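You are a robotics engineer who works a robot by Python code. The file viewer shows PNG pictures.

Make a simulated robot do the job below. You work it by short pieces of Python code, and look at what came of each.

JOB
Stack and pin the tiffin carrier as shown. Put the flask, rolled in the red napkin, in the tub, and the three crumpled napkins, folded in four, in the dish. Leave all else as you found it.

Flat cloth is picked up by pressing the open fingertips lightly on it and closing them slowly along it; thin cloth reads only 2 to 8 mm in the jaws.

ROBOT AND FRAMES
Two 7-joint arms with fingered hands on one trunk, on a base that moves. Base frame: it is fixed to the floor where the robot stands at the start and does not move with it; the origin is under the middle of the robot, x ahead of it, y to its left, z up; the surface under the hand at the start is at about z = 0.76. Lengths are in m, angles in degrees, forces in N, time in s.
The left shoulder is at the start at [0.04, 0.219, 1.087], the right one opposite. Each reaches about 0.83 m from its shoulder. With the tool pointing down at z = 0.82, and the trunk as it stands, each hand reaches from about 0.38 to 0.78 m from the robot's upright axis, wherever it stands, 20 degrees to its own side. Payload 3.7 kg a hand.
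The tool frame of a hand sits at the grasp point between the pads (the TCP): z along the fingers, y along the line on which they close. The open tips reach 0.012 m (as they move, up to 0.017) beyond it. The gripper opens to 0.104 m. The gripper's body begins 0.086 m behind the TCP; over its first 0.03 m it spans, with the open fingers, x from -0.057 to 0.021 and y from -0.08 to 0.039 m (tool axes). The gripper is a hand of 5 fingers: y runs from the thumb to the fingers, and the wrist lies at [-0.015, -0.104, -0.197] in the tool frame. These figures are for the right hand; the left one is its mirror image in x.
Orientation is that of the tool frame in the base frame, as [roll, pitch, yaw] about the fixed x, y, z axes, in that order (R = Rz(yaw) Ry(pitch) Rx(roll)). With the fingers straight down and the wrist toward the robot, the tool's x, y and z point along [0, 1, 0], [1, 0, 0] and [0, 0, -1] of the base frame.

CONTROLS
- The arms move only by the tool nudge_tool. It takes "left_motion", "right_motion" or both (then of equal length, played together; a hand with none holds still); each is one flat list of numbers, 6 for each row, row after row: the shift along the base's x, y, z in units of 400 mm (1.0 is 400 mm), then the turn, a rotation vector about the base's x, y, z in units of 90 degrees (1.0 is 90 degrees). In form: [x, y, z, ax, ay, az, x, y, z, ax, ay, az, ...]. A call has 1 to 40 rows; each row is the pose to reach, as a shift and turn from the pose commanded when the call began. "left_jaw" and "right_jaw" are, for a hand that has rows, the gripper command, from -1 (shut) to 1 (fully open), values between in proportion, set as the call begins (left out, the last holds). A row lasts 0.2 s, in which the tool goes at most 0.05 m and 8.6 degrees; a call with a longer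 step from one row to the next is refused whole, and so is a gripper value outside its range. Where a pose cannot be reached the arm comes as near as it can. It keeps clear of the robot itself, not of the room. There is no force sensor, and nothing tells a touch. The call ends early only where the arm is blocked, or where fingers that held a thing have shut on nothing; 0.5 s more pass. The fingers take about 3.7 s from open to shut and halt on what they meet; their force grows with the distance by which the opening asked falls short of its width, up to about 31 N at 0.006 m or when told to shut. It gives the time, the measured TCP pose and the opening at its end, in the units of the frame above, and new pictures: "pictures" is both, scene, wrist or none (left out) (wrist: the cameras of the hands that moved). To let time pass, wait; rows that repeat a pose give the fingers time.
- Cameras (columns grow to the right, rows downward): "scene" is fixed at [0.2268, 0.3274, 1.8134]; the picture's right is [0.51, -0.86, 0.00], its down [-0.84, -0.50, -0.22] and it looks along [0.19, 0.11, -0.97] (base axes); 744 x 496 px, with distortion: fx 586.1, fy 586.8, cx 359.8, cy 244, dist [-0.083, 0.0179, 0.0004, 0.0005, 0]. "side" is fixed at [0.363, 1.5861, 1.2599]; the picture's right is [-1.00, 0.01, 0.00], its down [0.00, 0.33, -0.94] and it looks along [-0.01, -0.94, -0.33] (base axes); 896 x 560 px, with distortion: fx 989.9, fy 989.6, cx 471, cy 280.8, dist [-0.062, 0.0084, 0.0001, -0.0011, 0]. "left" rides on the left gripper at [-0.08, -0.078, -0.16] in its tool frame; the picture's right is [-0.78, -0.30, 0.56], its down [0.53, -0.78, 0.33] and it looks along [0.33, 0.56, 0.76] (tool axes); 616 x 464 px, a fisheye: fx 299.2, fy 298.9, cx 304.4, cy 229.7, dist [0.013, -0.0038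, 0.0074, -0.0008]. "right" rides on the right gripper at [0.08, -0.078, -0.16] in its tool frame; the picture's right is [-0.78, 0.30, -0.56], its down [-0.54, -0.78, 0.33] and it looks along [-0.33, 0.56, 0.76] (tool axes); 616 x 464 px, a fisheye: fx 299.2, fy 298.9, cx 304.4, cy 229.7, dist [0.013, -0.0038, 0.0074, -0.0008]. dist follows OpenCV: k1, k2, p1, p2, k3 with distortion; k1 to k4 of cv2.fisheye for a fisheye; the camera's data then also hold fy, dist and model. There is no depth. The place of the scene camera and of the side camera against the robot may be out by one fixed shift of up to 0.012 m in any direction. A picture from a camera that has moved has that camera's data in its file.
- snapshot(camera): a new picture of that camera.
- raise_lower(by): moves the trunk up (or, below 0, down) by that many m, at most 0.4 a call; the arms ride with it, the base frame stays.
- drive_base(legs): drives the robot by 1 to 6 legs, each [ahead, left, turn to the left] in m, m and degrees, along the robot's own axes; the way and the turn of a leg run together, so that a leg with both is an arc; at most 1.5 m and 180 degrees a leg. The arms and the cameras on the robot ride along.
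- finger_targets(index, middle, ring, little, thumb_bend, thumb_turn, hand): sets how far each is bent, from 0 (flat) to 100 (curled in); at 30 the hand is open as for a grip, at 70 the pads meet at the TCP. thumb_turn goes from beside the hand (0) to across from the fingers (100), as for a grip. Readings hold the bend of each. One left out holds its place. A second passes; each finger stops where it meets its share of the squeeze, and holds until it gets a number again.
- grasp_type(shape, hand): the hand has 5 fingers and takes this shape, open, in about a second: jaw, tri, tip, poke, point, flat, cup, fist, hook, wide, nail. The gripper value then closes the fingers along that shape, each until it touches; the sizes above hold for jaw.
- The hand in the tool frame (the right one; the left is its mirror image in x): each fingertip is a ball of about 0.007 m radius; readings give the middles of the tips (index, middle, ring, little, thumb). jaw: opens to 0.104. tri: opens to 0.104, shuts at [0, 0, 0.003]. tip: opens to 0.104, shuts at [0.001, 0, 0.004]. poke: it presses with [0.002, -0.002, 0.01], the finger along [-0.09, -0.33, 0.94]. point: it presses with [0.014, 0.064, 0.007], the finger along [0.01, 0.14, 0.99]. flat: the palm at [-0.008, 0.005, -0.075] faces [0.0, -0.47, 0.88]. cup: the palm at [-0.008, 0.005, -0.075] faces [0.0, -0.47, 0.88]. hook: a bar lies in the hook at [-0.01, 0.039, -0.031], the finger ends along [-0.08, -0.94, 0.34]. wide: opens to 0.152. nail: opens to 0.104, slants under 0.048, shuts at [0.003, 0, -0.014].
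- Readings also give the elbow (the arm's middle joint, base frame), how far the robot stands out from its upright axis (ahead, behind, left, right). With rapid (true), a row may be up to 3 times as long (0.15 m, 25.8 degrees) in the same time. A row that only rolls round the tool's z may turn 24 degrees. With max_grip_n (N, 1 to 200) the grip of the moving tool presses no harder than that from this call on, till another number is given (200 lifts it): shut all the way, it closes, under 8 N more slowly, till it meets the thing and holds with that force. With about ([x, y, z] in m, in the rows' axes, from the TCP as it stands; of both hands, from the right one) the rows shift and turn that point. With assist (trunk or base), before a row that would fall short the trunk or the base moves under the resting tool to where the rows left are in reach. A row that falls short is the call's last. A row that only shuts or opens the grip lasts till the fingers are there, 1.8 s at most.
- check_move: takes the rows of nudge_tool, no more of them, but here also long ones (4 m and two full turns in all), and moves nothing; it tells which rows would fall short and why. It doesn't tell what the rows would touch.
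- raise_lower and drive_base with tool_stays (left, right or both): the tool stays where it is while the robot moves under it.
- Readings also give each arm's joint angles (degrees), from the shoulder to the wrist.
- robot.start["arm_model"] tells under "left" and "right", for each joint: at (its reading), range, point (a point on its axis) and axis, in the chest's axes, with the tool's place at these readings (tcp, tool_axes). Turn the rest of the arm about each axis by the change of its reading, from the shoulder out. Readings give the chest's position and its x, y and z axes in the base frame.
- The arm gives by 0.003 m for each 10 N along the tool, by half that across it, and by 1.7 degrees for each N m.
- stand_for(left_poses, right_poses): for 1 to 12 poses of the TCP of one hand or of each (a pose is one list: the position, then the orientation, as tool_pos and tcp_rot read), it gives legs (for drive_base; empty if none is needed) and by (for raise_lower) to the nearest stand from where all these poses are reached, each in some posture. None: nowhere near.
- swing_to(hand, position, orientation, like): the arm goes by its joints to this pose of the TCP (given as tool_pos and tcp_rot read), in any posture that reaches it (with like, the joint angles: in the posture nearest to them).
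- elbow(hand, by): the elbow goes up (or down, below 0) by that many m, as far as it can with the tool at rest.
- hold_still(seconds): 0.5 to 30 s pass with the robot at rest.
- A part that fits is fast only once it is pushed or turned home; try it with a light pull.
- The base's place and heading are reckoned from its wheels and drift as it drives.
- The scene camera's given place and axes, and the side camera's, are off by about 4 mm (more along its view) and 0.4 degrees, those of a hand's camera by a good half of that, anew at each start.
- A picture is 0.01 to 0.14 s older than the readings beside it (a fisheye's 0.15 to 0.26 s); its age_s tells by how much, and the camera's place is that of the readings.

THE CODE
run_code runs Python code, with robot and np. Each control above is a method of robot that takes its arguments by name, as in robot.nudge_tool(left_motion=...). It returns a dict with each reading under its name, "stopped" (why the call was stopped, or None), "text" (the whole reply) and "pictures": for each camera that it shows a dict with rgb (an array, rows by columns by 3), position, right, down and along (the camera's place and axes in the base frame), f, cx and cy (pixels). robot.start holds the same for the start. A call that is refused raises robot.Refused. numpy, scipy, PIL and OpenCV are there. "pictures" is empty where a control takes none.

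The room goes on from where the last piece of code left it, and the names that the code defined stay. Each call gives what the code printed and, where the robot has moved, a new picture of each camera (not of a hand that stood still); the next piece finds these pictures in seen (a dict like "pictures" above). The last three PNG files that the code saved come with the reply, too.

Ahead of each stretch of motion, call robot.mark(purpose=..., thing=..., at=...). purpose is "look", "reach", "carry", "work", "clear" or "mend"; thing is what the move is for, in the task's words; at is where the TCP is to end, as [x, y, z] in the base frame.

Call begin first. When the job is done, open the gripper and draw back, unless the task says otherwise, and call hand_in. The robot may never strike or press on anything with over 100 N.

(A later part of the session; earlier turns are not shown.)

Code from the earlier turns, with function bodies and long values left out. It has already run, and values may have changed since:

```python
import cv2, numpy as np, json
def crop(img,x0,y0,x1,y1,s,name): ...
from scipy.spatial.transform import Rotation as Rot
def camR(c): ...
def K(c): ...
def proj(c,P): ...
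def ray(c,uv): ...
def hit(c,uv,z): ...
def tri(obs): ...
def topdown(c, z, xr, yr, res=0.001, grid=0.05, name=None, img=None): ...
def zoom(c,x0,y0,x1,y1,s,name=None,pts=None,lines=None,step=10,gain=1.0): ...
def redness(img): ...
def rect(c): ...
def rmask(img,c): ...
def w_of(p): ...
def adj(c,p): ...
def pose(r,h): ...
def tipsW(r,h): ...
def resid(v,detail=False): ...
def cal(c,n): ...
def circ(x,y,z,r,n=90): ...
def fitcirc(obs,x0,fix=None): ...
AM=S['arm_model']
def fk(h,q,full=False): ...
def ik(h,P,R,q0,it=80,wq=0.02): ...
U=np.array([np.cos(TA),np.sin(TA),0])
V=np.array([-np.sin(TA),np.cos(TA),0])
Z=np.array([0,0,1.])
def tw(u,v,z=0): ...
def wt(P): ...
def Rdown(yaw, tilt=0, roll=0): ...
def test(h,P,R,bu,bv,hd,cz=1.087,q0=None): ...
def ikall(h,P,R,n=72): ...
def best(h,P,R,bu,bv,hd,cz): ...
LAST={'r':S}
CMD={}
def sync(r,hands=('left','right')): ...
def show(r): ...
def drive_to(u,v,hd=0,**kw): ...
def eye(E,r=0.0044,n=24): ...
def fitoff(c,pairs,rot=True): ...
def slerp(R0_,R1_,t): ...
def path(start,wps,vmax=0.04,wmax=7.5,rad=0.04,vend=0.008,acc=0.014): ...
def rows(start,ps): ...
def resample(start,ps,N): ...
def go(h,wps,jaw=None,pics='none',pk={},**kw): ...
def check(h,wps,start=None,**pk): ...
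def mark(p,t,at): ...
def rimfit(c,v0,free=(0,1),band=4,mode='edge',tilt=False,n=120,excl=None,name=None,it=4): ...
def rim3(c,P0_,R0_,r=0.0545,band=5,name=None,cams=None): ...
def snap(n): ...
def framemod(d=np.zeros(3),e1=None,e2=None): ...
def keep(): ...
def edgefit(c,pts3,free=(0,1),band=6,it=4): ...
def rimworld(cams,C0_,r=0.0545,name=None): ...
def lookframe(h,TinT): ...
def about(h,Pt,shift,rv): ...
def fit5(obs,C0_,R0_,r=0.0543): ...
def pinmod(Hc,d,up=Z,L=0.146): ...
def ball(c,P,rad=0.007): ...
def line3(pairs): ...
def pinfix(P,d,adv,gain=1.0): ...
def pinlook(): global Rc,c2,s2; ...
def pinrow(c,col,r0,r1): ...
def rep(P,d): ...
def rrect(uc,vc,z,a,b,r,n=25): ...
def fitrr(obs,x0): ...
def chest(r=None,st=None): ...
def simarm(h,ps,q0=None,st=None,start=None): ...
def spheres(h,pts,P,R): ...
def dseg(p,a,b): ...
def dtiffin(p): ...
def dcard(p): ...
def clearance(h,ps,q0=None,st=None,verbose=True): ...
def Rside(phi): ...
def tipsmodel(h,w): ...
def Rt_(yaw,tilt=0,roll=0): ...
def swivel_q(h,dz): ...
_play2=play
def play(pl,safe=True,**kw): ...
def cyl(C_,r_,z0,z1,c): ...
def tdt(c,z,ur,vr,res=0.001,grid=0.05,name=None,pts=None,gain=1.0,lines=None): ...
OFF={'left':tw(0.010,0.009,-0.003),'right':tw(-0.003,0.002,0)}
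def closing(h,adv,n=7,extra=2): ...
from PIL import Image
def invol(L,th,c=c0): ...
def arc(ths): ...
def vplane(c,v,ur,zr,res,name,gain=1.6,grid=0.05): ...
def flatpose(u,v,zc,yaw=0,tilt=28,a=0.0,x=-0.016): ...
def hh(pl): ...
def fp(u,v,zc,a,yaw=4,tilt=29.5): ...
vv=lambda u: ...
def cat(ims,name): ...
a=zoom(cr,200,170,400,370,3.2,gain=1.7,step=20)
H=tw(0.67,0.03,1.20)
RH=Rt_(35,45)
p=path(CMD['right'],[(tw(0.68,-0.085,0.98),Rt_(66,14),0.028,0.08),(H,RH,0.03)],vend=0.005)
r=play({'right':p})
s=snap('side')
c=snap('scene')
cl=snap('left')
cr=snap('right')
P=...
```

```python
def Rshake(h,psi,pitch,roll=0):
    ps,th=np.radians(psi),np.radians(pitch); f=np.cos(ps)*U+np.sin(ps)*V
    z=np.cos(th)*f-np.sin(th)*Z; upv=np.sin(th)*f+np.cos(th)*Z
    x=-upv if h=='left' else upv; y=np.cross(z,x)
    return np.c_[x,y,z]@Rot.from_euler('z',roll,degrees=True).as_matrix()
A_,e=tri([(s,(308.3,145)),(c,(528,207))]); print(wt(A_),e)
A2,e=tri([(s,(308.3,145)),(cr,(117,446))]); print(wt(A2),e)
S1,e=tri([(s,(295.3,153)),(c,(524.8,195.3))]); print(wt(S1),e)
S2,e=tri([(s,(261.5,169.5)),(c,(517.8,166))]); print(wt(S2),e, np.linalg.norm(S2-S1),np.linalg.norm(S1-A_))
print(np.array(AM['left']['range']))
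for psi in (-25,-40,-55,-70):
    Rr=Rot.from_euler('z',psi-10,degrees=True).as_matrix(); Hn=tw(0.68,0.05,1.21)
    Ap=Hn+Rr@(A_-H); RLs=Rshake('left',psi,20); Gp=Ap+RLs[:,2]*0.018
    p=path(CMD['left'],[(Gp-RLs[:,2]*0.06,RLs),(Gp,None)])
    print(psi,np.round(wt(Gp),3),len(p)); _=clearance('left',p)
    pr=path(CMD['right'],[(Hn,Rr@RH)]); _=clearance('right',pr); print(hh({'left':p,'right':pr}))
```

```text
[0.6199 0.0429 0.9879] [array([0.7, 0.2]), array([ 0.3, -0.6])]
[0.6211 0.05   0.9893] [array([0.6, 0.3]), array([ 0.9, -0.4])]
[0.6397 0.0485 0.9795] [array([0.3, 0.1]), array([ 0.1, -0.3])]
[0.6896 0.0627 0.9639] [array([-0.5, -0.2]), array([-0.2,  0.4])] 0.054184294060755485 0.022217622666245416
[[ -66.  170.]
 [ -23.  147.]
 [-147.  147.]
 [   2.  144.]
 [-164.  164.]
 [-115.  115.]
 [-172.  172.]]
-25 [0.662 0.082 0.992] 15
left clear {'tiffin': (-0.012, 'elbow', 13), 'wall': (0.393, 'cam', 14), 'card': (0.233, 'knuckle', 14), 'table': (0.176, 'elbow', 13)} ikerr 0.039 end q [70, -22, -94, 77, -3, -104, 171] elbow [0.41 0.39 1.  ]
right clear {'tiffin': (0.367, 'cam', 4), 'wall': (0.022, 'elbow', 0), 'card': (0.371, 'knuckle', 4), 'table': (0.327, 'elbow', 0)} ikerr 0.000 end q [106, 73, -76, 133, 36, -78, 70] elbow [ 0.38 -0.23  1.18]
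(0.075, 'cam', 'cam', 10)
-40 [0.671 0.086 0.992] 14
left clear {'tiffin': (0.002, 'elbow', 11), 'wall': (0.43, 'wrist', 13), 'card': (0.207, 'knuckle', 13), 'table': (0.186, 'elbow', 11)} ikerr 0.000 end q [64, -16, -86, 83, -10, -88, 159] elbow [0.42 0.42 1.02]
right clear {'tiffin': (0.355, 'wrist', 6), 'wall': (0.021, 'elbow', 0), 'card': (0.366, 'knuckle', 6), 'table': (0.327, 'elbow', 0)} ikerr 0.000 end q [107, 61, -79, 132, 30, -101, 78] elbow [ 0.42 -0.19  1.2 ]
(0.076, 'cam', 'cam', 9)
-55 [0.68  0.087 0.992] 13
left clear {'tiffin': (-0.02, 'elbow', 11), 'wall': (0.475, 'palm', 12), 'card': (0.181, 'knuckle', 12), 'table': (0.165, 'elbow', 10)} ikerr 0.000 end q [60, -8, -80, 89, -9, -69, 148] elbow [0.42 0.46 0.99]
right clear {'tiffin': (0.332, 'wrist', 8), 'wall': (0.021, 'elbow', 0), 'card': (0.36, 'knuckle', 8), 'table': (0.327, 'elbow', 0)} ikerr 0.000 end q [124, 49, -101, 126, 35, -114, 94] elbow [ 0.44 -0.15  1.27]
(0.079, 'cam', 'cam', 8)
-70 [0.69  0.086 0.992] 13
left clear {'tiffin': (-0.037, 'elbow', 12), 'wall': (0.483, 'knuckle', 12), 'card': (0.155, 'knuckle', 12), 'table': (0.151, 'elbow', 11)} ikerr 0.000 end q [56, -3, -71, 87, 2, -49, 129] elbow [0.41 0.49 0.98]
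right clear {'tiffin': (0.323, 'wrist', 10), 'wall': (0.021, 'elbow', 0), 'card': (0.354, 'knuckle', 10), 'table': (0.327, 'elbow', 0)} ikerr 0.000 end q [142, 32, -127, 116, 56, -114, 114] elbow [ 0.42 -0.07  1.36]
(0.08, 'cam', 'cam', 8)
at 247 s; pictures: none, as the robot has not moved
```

```python
st=(0.142,0.259,10,1.217); dz=Z*0.07
for psi,rot,pitch,roll in ((-45,-45,20,10),(-45,-45,20,-10),(-45,-45,30,-10),(-50,-45,25,-15)):
    Rr=Rot.from_euler('z',rot,degrees=True).as_matrix(); Hn=tw(0.69,0.05,1.21)+dz
    Ap=Hn+Rr@(A_-H); RLs=Rshake('left',psi,pitch,roll); Gp=Ap+RLs[:,2]*0.018
    p=path((CMD['left'][0]+dz,CMD['left'][1]),[(Gp-RLs[:,2]*0.06,RLs),(Gp,None)])
    print(psi,roll,np.round(wt(Gp),3),len(p),'y',np.round(wt(RLs[:,1]),2)); _=clearance('left',p,st=st)
    pr=path((CMD['right'][0]+dz,RH),[(Hn,Rr@RH)]); _=clearance('right',pr,st=st)
```

```text
-45 10 [0.676 0.083 1.062] 13 y [0.74 0.65 0.16]
left clear {'tiffin': (0.058, 'elbow', 10), 'wall': (0.442, 'cam', 12), 'card': (0.228, 'knuckle', 12), 'table': (0.246, 'elbow', 10)} ikerr 0.000 end q [62, -13, -87, 85, -17, -79, 152] elbow [0.42 0.44 1.08]
right clear {'tiffin': (0.398, 'upper', 5), 'wall': (0.025, 'elbow', 0), 'card': (0.41, 'knuckle', 5), 'table': (0.398, 'elbow', 0)} ikerr 0.000 end q [106, 65, -78, 131, 31, -92, 75] elbow [ 0.41 -0.2   1.26]
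-45 -10 [0.676 0.083 1.062] 15 y [ 0.65  0.74 -0.16]
left clear {'tiffin': (0.069, 'elbow', 12), 'wall': (0.44, 'wrist', 14), 'card': (0.236, 'knuckle', 14), 'table': (0.256, 'elbow', 12)} ikerr 0.000 end q [64, -16, -82, 83, -4, -84, 161] elbow [0.43 0.43 1.09]
right clear {'tiffin': (0.398, 'upper', 5), 'wall': (0.025, 'elbow', 0), 'card': (0.41, 'knuckle', 5), 'table': (0.398, 'elbow', 0)} ikerr 0.000 end q [106, 65, -78, 131, 31, -92, 75] elbow [ 0.41 -0.2   1.26]
-45 -10 [0.675 0.084 1.059] 14 y [ 0.63  0.76 -0.15]
left clear {'tiffin': (0.105, 'elbow', 13), 'wall': (0.431, 'wrist', 13), 'card': (0.243, 'knuckle', 13), 'table': (0.277, 'knuckle', 13)} ikerr 0.000 end q [70, -18, -82, 80, 8, -89, 156] elbow [0.44 0.42 1.12]
right clear {'tiffin': (0.398, 'upper', 5), 'wall': (0.025, 'elbow', 0), 'card': (0.41, 'knuckle', 5), 'table': (0.398, 'elbow', 0)} ikerr 0.000 end q [106, 65, -78, 131, 31, -92, 75] elbow [ 0.41 -0.2   1.26]
-50 -15 [0.674 0.082 1.06 ] 14 y [ 0.67  0.7  -0.23]
left clear {'tiffin': (0.086, 'elbow', 11), 'wall': (0.45, 'wrist', 13), 'card': (0.237, 'knuckle', 13), 'table': (0.27, 'knuckle', 13)} ikerr 0.000 end q [66, -15, -80, 84, 6, -83, 158] elbow [0.43 0.43 1.1 ]
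right clear {'tiffin': (0.398, 'upper', 5), 'wall': (0.025, 'elbow', 0), 'card': (0.41, 'knuckle', 5), 'table': (0.398, 'elbow', 0)} ikerr 0.000 end q [106, 65, -78, 131, 31, -92, 75] elbow [ 0.41 -0.2   1.26]
at 247 s; pictures: none, as the robot has not moved
```

```python
Rr=Rot.from_euler('z',-45,degrees=True).as_matrix(); Hn=tw(0.69,0.08,1.275)
Ap=Hn+Rr@(A_-H); RLs=Rshake('left',-47,24,8); Gp=Ap+RLs[:,2]*0.018
mark('reach','yellow napkin',Gp)
r=robot.raise_lower(by=0.07); sync(r); LAST['r']=r; show(r)
pl={'left':path(CMD['left'],[(Gp-RLs[:,2]*0.085+RLs[:,1]*0.008,RLs)],vend=0.006),'right':path(CMD['right'],[(Hn,Rr@RH)],wmax=5)}
for h in pl: _=clearance(h,pl[h])
print(hh(pl))
r=play(pl,jaw={'left':0.034/0.052-1})
s=snap('side'); c=snap('scene'); cl=snap('left'); cr=snap('right')
```

```text
t=248.4 stopped=None base=[0.0525, 0.2905, 28.4] chest z=1.216
  left [0.4433, 0.5706, 1.1109] [169.8, 0.1, 108.5] w=0.0395 jaw q [93, 35, -79, 122, 53, -87, 74] elbow(uvz) [0.38 0.69 1.23]
  right [0.6272, 0.2406, 1.2699] [134.9, 0.1, 143.3] w=0.0000 tri q [102, 92, -77, 119, 93, -30, 9] elbow(uvz) [ 0.28 -0.26  1.22]
left clear {'tiffin': (0.072, 'elbow', 10), 'wall': (0.534, 'cam', 10), 'card': (0.278, 'knuckle', 10), 'table': (0.253, 'elbow', 10)} ikerr 0.000 end q [64, 4, -82, 113, -7, -89, 144] elbow [0.42 0.53 1.08]
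right clear {'tiffin': (0.394, 'upper', 8), 'wall': (0.022, 'elbow', 0), 'card': (0.397, 'knuckle', 8), 'table': (0.397, 'elbow', 0)} ikerr 0.000 end q [105, 59, -79, 131, 29, -97, 78] elbow [ 0.44 -0.18  1.27]
(0.079, 'cam', 'cam', 9)
t=252.0 stopped=None base=[0.0525, 0.2905, 28.4] chest z=1.217
  left [0.5412, 0.3644, 1.0918] [162.0, 64.6, 131.9] w=0.0350 jaw q [64, 4, -82, 113, -8, -89, 144] elbow(uvz) [0.42 0.53 1.08]
  right [0.6285, 0.2934, 1.2756] [135.1, 0.0, 98.4] w=0.0000 tri q [106, 59, -79, 131, 30, -97, 78] elbow(uvz) [ 0.43 -0.18  1.27]
at 253 s; pictures: scene, right, left, side
```

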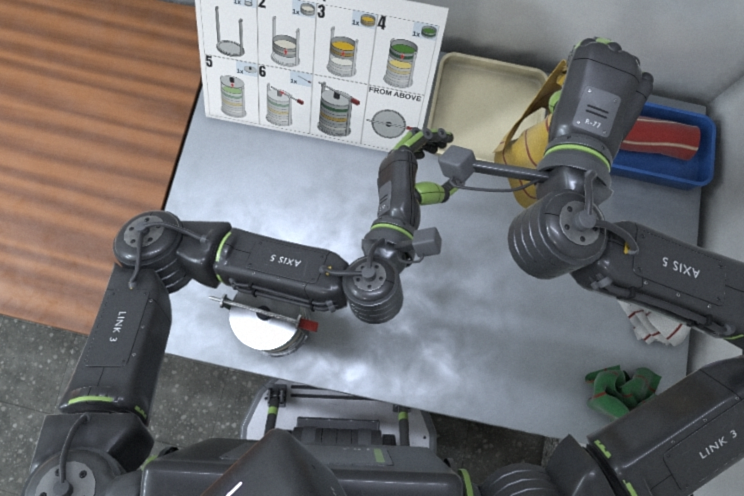

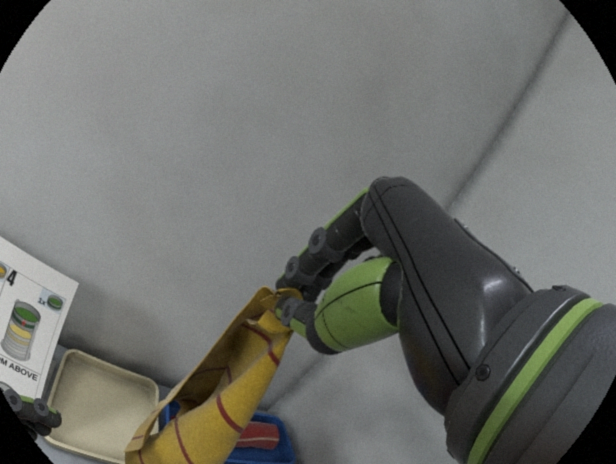

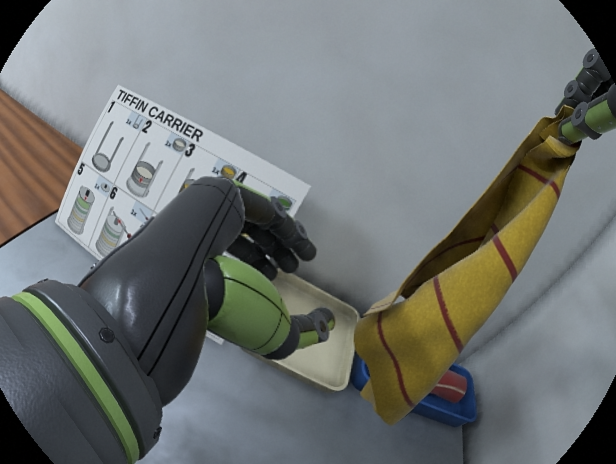

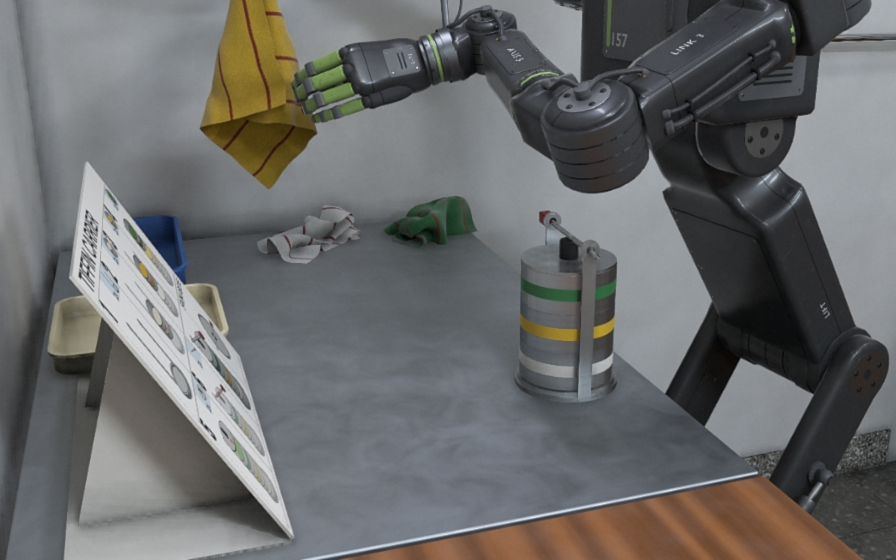

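```python
cat([zoom(cl,330,230,470,430,4.5,gain=1.4,step=10),zoom(cr,105,370,205,464,6,gain=1.6,step=10)],'a.png')
cat([zoom(s,190,0,340,195,4.5,gain=1.4,step=10),zoom(c,480,90,570,215,7,gain=1.3)],'b.png')
T=np.array(tipsW(r,'left'))
print('left tips in side',np.round(proj(s,T+OFF['left']),1),'scene',np.round(proj(c,T+OFF['left']),1))
print(np.round(proj(s,Ap),1),np.round(proj(cl,Ap-OFF['left']),1),np.round(proj(cr,Ap),1),np.round(proj(c,Ap),1))
```

```text
left tips in side [[293.2  82.2]
 [297.2  96. ]
 [303.5 107.9]
 [312.4 115.9]
 [322.1  87.2]] scene [[442.9 132.1]
 [436.4 137.7]
 [428.  143.7]
 [416.4 148.9]
 [457.7 166.7]]
[282.9 101.3] [365.1 316.8] [121.4 451. ] [489.7 149.5]
at 253 s; pictures: a.png, b.png
```

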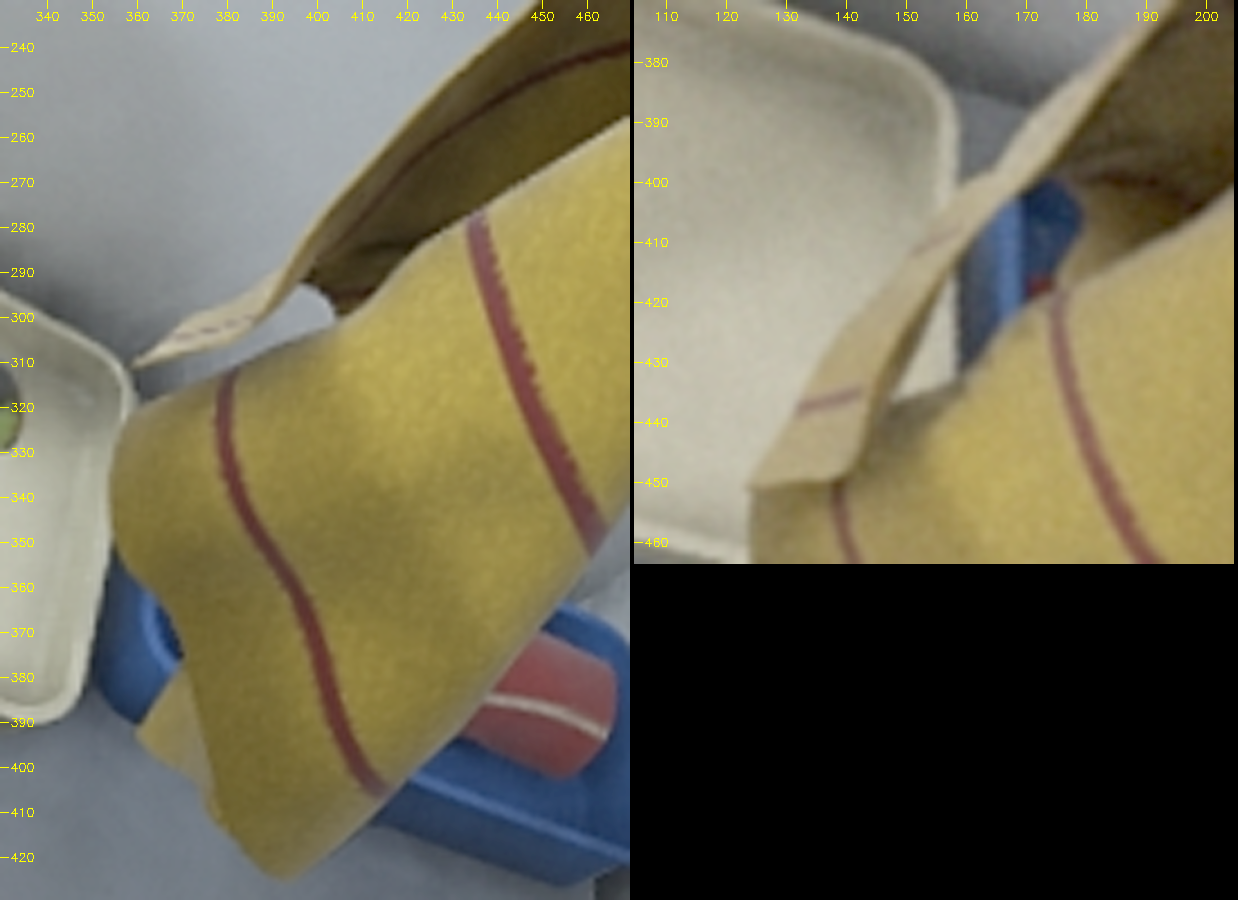

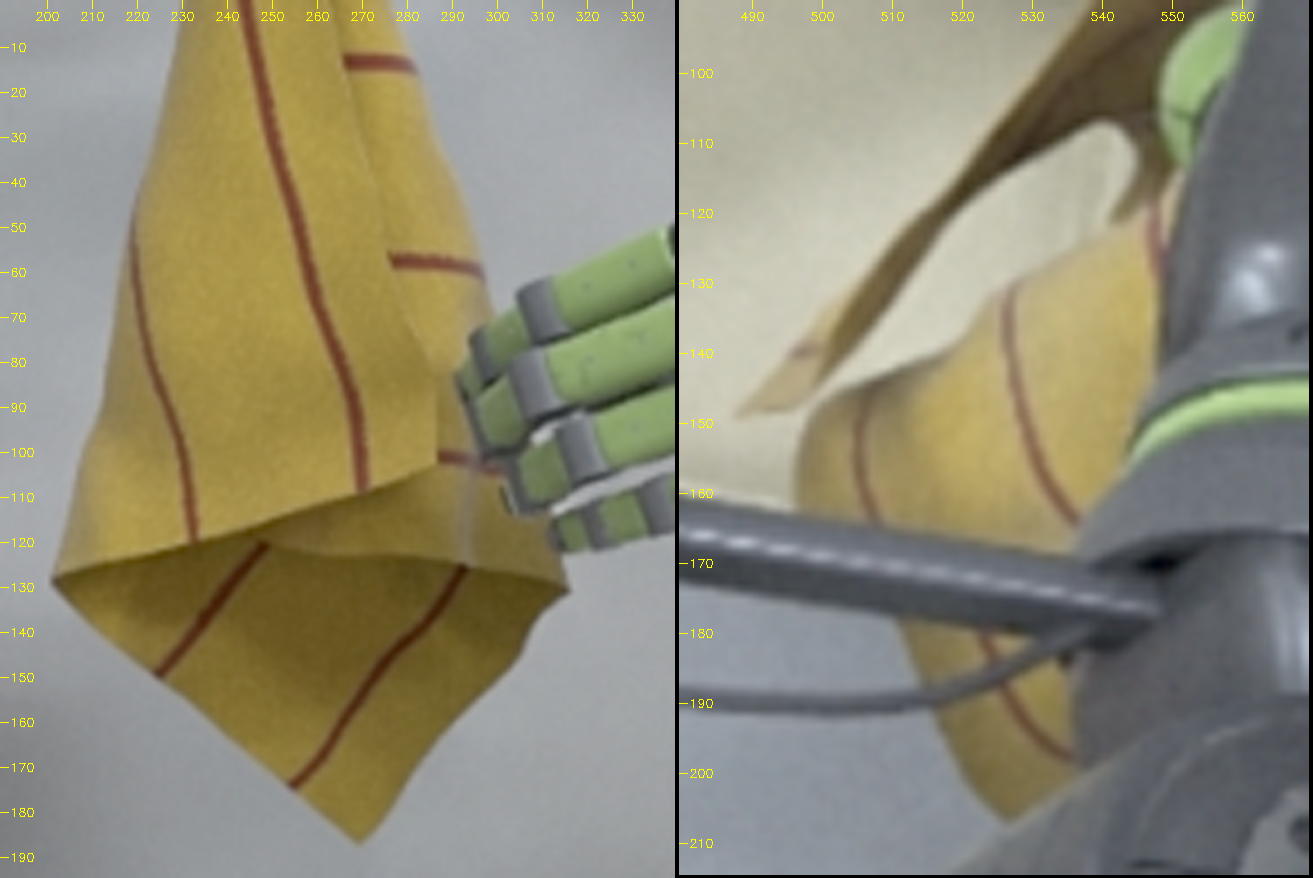

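```python
def shiftcam(c,d):
    c=dict(c); c['position']=np.array(c['position'])+d; return c
clw=shiftcam(cl,OFF['left']); crw=shiftcam(cr,OFF['right'])
A1,e=tri([(s,(286.7,102.5)),(c,(487.3,149))]); print(wt(A1),e)
A2,e=tri([(s,(286.7,102.5)),(c,(487.3,149)),(clw,(359,310.5)),(crw,(123.5,451))]); print(wt(A2),e)
PL,RLm=pose(r,'left'); tl=lambda P:np.round(RLm.T@(P-PL-OFF['left']),4)
print('A in tool',tl(A1), 'proj in left cam',proj(clw,A1))
def curve3(c1,pts1,c2,pts2):
    """points of a curve seen in c1 (samples) matched to a polyline in c2"""
    pts2=np.array(pts2,float); t=np.linspace(0,len(pts2)-1,300); q=np.c_[np.interp(t,range(len(pts2)),pts2[:,0]),np.interp(t,range(len(pts2)),pts2[:,1])]
    out=[]
    for uv in pts1:
        rr=ray(c1,uv); D=np.linspace(0.12,1.6,1500); P=c1['position']+D[:,None]*rr; pp=proj(c2,P)
        dd=np.linalg.norm(pp[:,None]-q[None],axis=2).min(1); i=dd.argmin(); out.append((P[i],dd[i]))
    return out
for P,e in curve3(clw,[(381,313),(379,325),(385,345),(400,370),(412,403)],c,[(506.5,145),(505,152),(505.5,158),(508,165),(515,174),(523,181),(529,192),(536,198)]): print('lobe',tl(P),round(e,1))
S1,e=tri([(s,(270,108.5)),(c,(495.5,140.5))]); print('stripe1 end',tl(S1),e)
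S2,e=tri([(s,(232.5,120)),(crw,(150,412))]); print('stripe2 end',tl(S2),e)
for P,e in curve3(s,[(286.5,85),(276,58),(266,13)],c,[(487.3,149),(497,147.5),(505,137),(515,122),(525,107),(538,90)]): print('edge AB',tl(P),round(e,1))
zoom(c,400,110,480,210,9,'a.png',pts=proj(c,T+OFF['left']),gain=1.3)
```

```text
[0.6615 0.1285 1.0627] [array([-1.6, -0.7]), array([-0.6,  1.4])]
[0.6617 0.1276 1.0638] [array([-1.9, -1.6]), array([0.2, 1.1]), array([3.4, 5.8]), array([-6.1, -3.5])]
A in tool [-0.0022 -0.0212  0.0618] proj in left cam [360.6353 316.6868]
lobe [-0.0111 -0.0197  0.0888] 5.3
lobe [-0.0012 -0.0258  0.1019] 0.1
lobe [-0.0051 -0.0475  0.0828] 0.1
lobe [-0.0087 -0.0719  0.0828] 0.1
lobe [-0.004  -0.1021  0.0949] 0.1
stripe1 end [-0.0023 -0.0144  0.0846] [array([-1.2, -0.5]), array([-0.5,  1. ])]
stripe2 end [-0.0066 -0.0003  0.1384] [array([-1.3, -0.8]), array([-0.6,  1.5])]
edge AB [-0.0219 -0.0249  0.0549] 0.1
edge AB [-0.0572 -0.0193  0.0539] 0.3
edge AB [-0.1104 -0.0091  0.0401] 0.1
at 253 s; pictures: a.png
```

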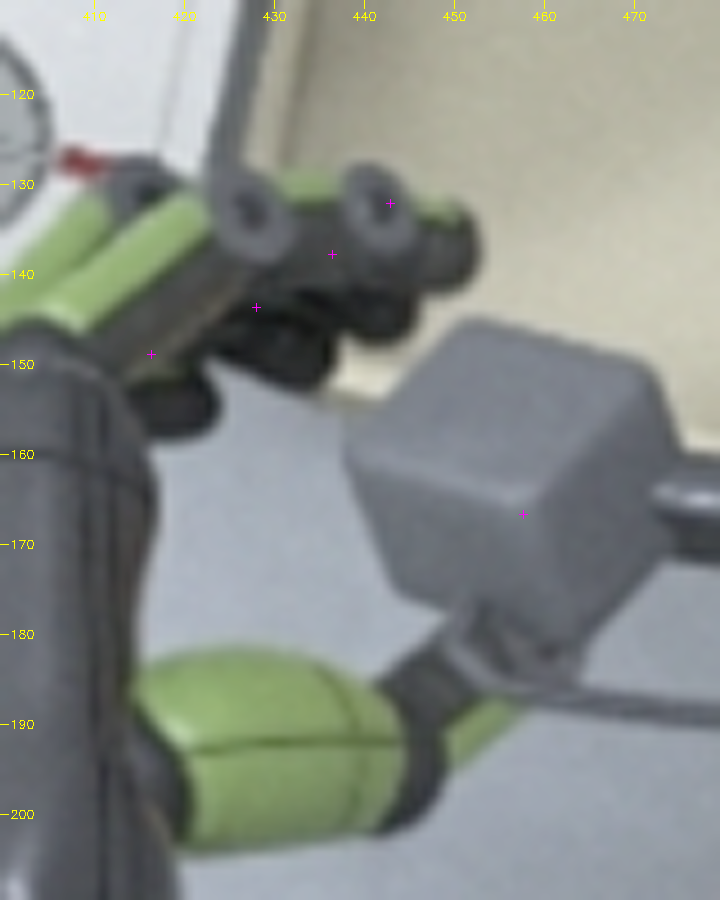

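```python
OFF['left']=tw(0.006,0.001,-0.004); clw=shiftcam(cl,OFF['left'])
print('A in tool',tl(A1), 'proj in left cam',proj(clw,A1))
A3,e=tri([(s,(286.7,102.5)),(c,(487.3,149)),(clw,(359,310.5))]); print(tl(A3),e)
print('stripe1 end',tl(S1),proj(clw,S1),'stripe2',tl(S2))
for P,e in curve3(clw,[(379,320),(379,325),(380,335),(385,345),(400,370),(412,403)],c,[(506.5,145),(505,152),(505.5,158),(508,165),(515,174),(523,181),(529,192),(536,198)]): print('lobe',tl(P),round(e,1))
for P,e in curve3(s,[(286.5,85),(276,58),(266,13)],c,[(487.3,149),(497,147.5),(505,137),(515,122),(525,107),(538,90)]): print('edge AB',tl(P),round(e,1))
cat([zoom(s,270,50,340,130,9,pts=proj(s,T+OFF['left']),gain=1.3),zoom(cl,280,220,400,350,5.5,pts=proj(cl,T),gain=1.5)],'a.png')
```

```text
A in tool [-0.0006 -0.0129  0.0586] proj in left cam [353.5979 307.9803]
[-0.0017 -0.0146  0.0598] [array([-1.6, -1.1]), array([1. , 1.9]), array([-2.9, -1.1])]
stripe1 end [-0.0007 -0.0061  0.0813] [361.7802 303.7582] stripe2 [-0.0051  0.008   0.1352]
lobe [-0.01   -0.0268  0.0785] 0.1
lobe [-0.0088 -0.0309  0.0769] 0.1
lobe [-0.0064 -0.0389  0.0766] 0.1
lobe [-0.0077 -0.0486  0.0744] 0.1
lobe [-0.009  -0.0719  0.0818] 0.1
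lobe [-0.0043 -0.102   0.094 ] 0.1
edge AB [-0.0204 -0.0167  0.0517] 0.1
edge AB [-0.0556 -0.011   0.0507] 0.3
edge AB [-0.1088 -0.0008  0.0368] 0.1
at 253 s; pictures: a.png
```

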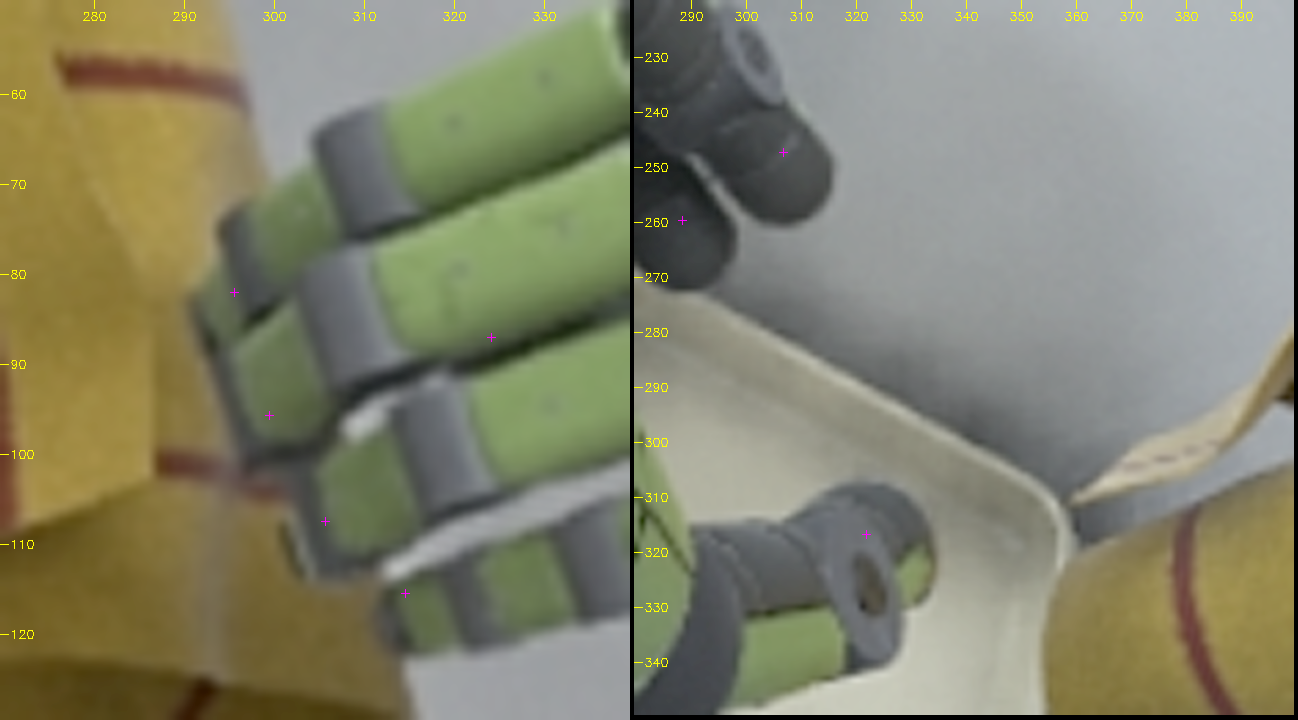

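```python
P,R=CMD['left']
G=PL+RLm@np.array([-0.014,-0.013,0.069]); mid=PL+RLm@np.array([-0.012,-0.013,0.03])
mark('reach','yellow napkin',G)
r=go('left',[(mid,None,0.014),(G,None,0.008)],pk=dict(vend=0.004,rad=0.012))
cl=snap('left'); a=zoom(cl,250,200,430,380,3.6,gain=1.4,step=20)
r=play({'left':[CMD['left']]},jaw={'left':-1},max_grip_n=20,quiet=True)
print(r['left_bend'],r['left_fingertips'],r['left_grip_width'])
cl=snap('left'); cat([a,zoom(cl,250,200,430,380,3.6,gain=1.4,step=20)],'a.png')
```

```text
t=255.1 stopped=None base=[0.0525, 0.2905, 28.4] chest z=1.217
  left [0.593, 0.3197, 1.0756] [162.3, 64.5, 132.1] w=0.0350 jaw q [67, -6, -86, 96, -7, -83, 148] elbow(uvz) [0.43 0.48 1.1 ]
  right [0.6285, 0.293, 1.2755] [135.1, 0.0, 98.4] w=0.0000 tri q [106, 59, -79, 131, 30, -97, 78] elbow(uvz) [ 0.43 -0.18  1.27]
[70.0, 72.0, 72.0, 72.0, 70.0, 100.0] [[-0.0067, 0.0024, 0.0046], [0.0126, -0.0012, 0.0027], [0.026, 0.0, -0.0007], [0.0424, 0.0025, -0.0124], [0.0009, -0.0088, 0.0031]] 0.0
at 258 s; pictures: scene, left, side, a.png
```

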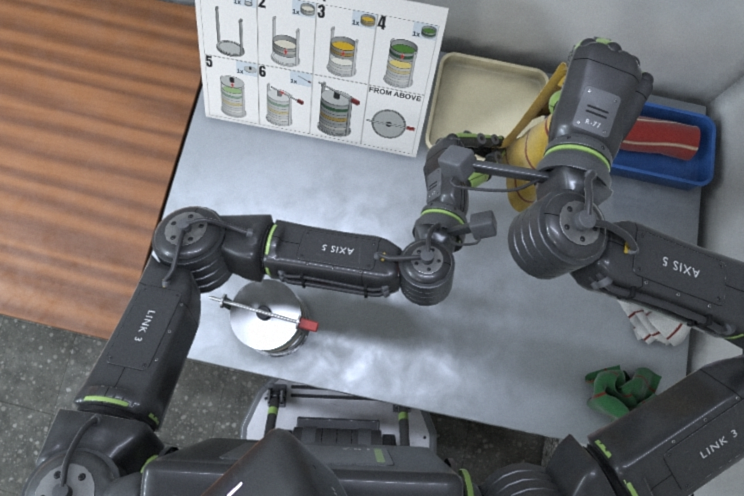

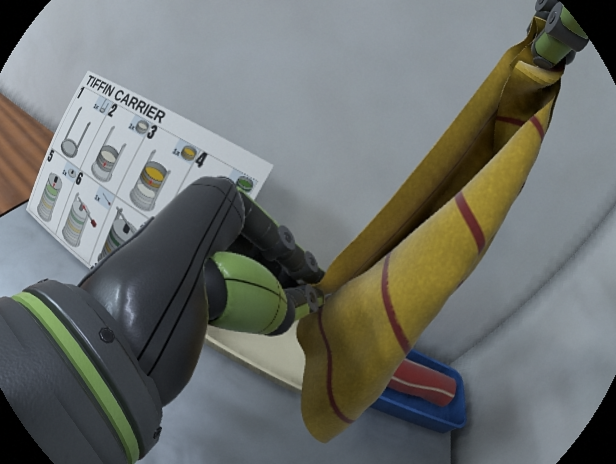

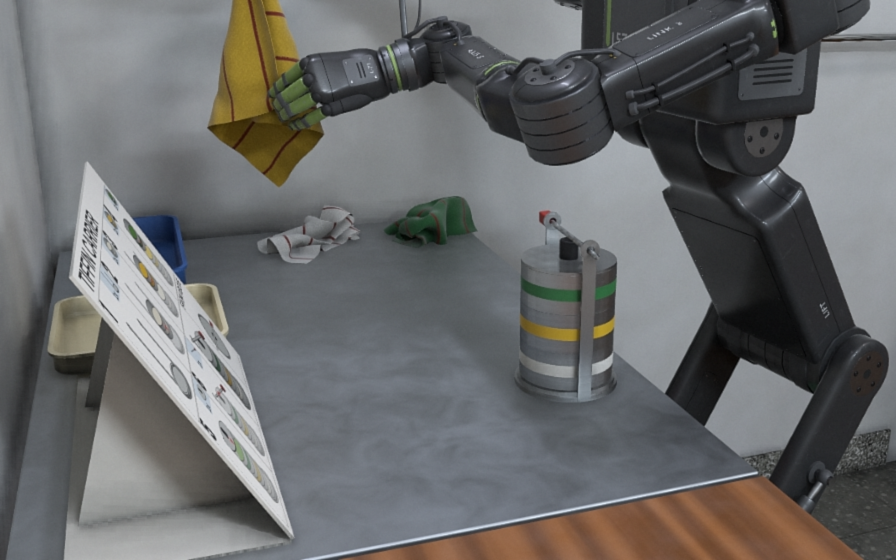

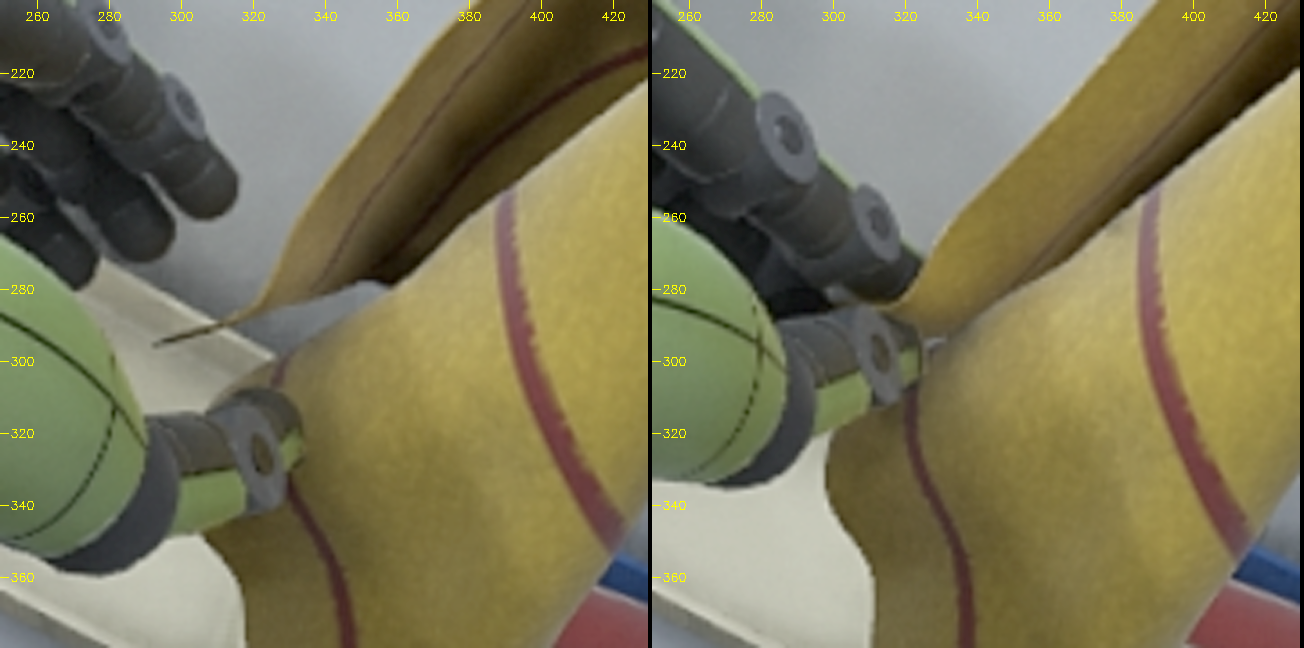

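```python
SL=tw(0.655,0.165,1.085)-OFF['left']; SR=tw(0.655,-0.038,1.085)-OFF['right']
pl={'left':path(CMD['left'],[(SL,Rt_(-15,25))],wmax=6),'right':path(CMD['right'],[(tw(0.675,-0.005,1.21),Rt_(22,35),0.03,0.06),(SR,Rt_(45,22),0.03)],wmax=6)}
for h in pl: _=clearance(h,pl[h])
N=max(len(p) for p in pl.values()); a=resample(CMD['left'],pl['left'],N); b=resample(CMD['right'],pl['right'],N)
print(hh(pl),np.round([np.linalg.norm(x[0]+OFF['left']-y[0]-OFF['right']) for x,y in zip(a,b)],3), np.linalg.norm(CMD['left'][0]+OFF['left']-CMD['right'][0]-OFF['right']))
mark('work','yellow napkin',SR)
r=play(pl)
s=snap('side'); c=snap('scene'); cl=snap('left'); cr=snap('right')
```

```text
left clear {'tiffin': (0.093, 'elbow', 0), 'wall': (0.455, 'cam', 12), 'card': (0.241, 'knuckle', 0), 'table': (0.279, 'elbow', 0)} ikerr 0.000 end q [96, 0, -95, 100, 33, -73, 88] elbow [0.46 0.52 1.25]
right clear {'tiffin': (0.4, 'upper', 0), 'wall': (0.016, 'elbow', 8), 'card': (0.36, 'knuckle', 10), 'table': (0.377, 'knuckle', 10)} ikerr 0.000 end q [93, 94, -90, 108, 120, -39, -35] elbow [ 0.27 -0.27  1.22]
(0.067, 'cam', 'cam', 2) [0.202 0.197 0.193 0.191 0.19  0.19  0.19  0.188 0.187 0.187 0.19  0.197 0.203] 0.2083983793654142
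right {'tiffin': (0.4, 'upper', 0), 'wall': (0.016, 'elbow', 8), 'card': (0.36, 'knuckle', 10), 'table': (0.377, 'knuckle', 10)}
Traceback (most recent call last):
  File "code128", line 7, in <module>
    r=play(pl)
  File "code73", line 9, in play
    if bad: print(h,res); raise RuntimeError('too close; nothing moved')
                          ^^^^^^^^^^^^^^^^^^^^^^^^^^^^^^^^^^^^^^^^^^^^^^
RuntimeError: too close; nothing moved
at 258 s; pictures: none, as the robot has not moved
```

```python
SL=tw(0.665,0.172,1.085)-OFF['left']; SR=tw(0.665,-0.031,1.085)-OFF['right']
pl={'left':path(CMD['left'],[(SL,Rt_(-15,25))],wmax=6),'right':path(CMD['right'],[(tw(0.68,0.0,1.21),Rt_(14,35),0.03,0.06),(SR,Rt_(30,22),0.03)],wmax=6)}
for h in pl: _=clearance(h,pl[h])
print(hh(pl))
r=play(pl)
s=snap('side'); c=snap('scene'); cl=snap('left'); cr=snap('right')
```

```text
left clear {'tiffin': (0.093, 'elbow', 0), 'wall': (0.462, 'cam', 12), 'card': (0.24, 'knuckle', 0), 'table': (0.279, 'elbow', 0)} ikerr 0.000 end q [97, 2, -95, 99, 33, -71, 87] elbow [0.46 0.52 1.25]
right clear {'tiffin': (0.4, 'upper', 0), 'wall': (0.016, 'elbow', 7), 'card': (0.348, 'knuckle', 9), 'table': (0.377, 'knuckle', 9)} ikerr 0.000 end q [91, 94, -89, 117, 87, -34, 4] elbow [ 0.27 -0.27  1.22]
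(0.064, 'cam', 'cam', 2)
right {'tiffin': (0.4, 'upper', 0), 'wall': (0.016, 'elbow', 7), 'card': (0.348, 'knuckle', 9), 'table': (0.377, 'knuckle', 9)}
Traceback (most recent call last):
  File "code129", line 5, in <module>
    r=play(pl)
  File "code73", line 9, in play
    if bad: print(h,res); raise RuntimeError('too close; nothing moved')
                          ^^^^^^^^^^^^^^^^^^^^^^^^^^^^^^^^^^^^^^^^^^^^^^
RuntimeError: too close; nothing moved
at 258 s; pictures: none, as the robot has not moved
```

```python
def play(pl,safe=True,**kw):
    if safe:
        for h,p in pl.items():
            if np.linalg.norm(np.array([x[0] for x in p])-CMD[h][0],axis=1).max()>0.02:
                res,sim=clearance(h,p,verbose=False)
                bad={k:v for k,v in res.items() if v[0]<{'table':0.008,'wall':0.012}.get(k,0.018)}
                if bad: print(h,res); raise RuntimeError('too close; nothing moved')
    return _play2(pl,**kw)
pl={'left':path(CMD['left'],[(SL,Rt_(-15,25))],wmax=6),'right':path(CMD['right'],[(tw(0.68,0.0,1.21),Rt_(18,35),0.03,0.06),(SR,Rt_(40,22),0.03)],wmax=6)}
r=play(pl)
s=snap('side'); c=snap('scene'); cl=snap('left'); cr=snap('right')
```

```text
t=263.7 stopped=None base=[0.0525, 0.2905, 28.4] chest z=1.217
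  left [0.5714, 0.3692, 1.0903] [154.9, 0.0, 93.1] w=0.0000 jaw q [97, 1, -95, 99, 33, -71, 86] elbow(uvz) [0.45 0.52 1.25]
  right [0.6432, 0.1842, 1.0856] [157.8, -0.4, 148.4] w=0.0000 tri q [91, 93, -89, 110, 111, -36, -23] elbow(uvz) [ 0.27 -0.26  1.22]
at 264 s; pictures: scene, right, left, side
```

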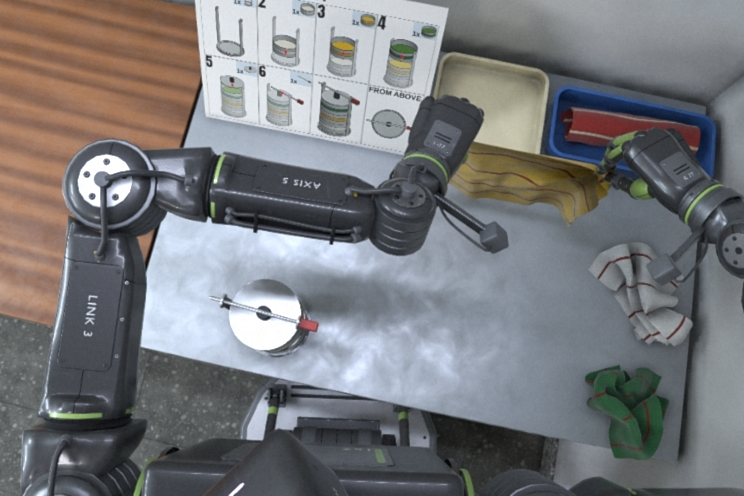

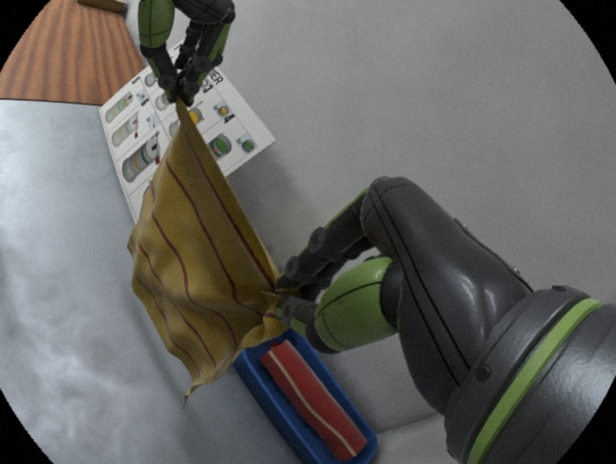

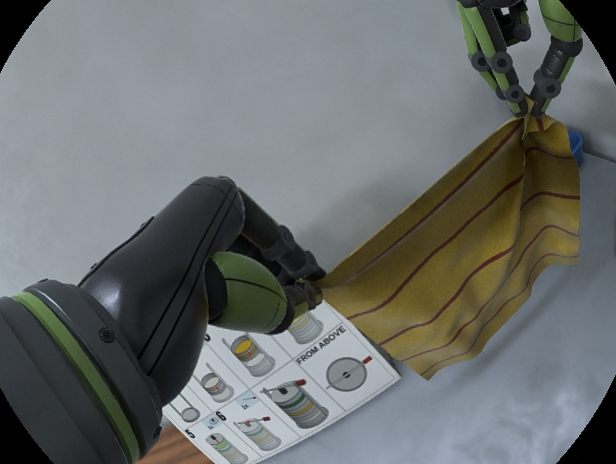

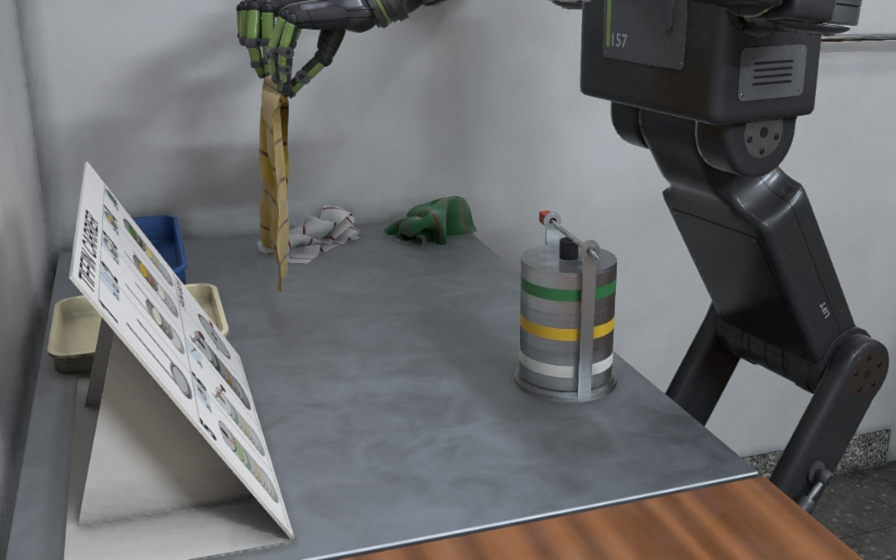

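```python
cat([zoom(cl,310,80,600,400,2.8,gain=1.4,step=20),zoom(cr,110,70,310,420,2.56,gain=1.6,step=20)],'a.png')
cat([zoom(s,230,60,330,300,3.7,gain=1.4,step=20),zoom(c,440,120,630,240,4.5,gain=1.4,step=20)],'b.png')
zoom(cl,490,70,590,170,8,'c.png',gain=1.5)
```

```text
at 264 s; pictures: a.png, b.png, c.png
```

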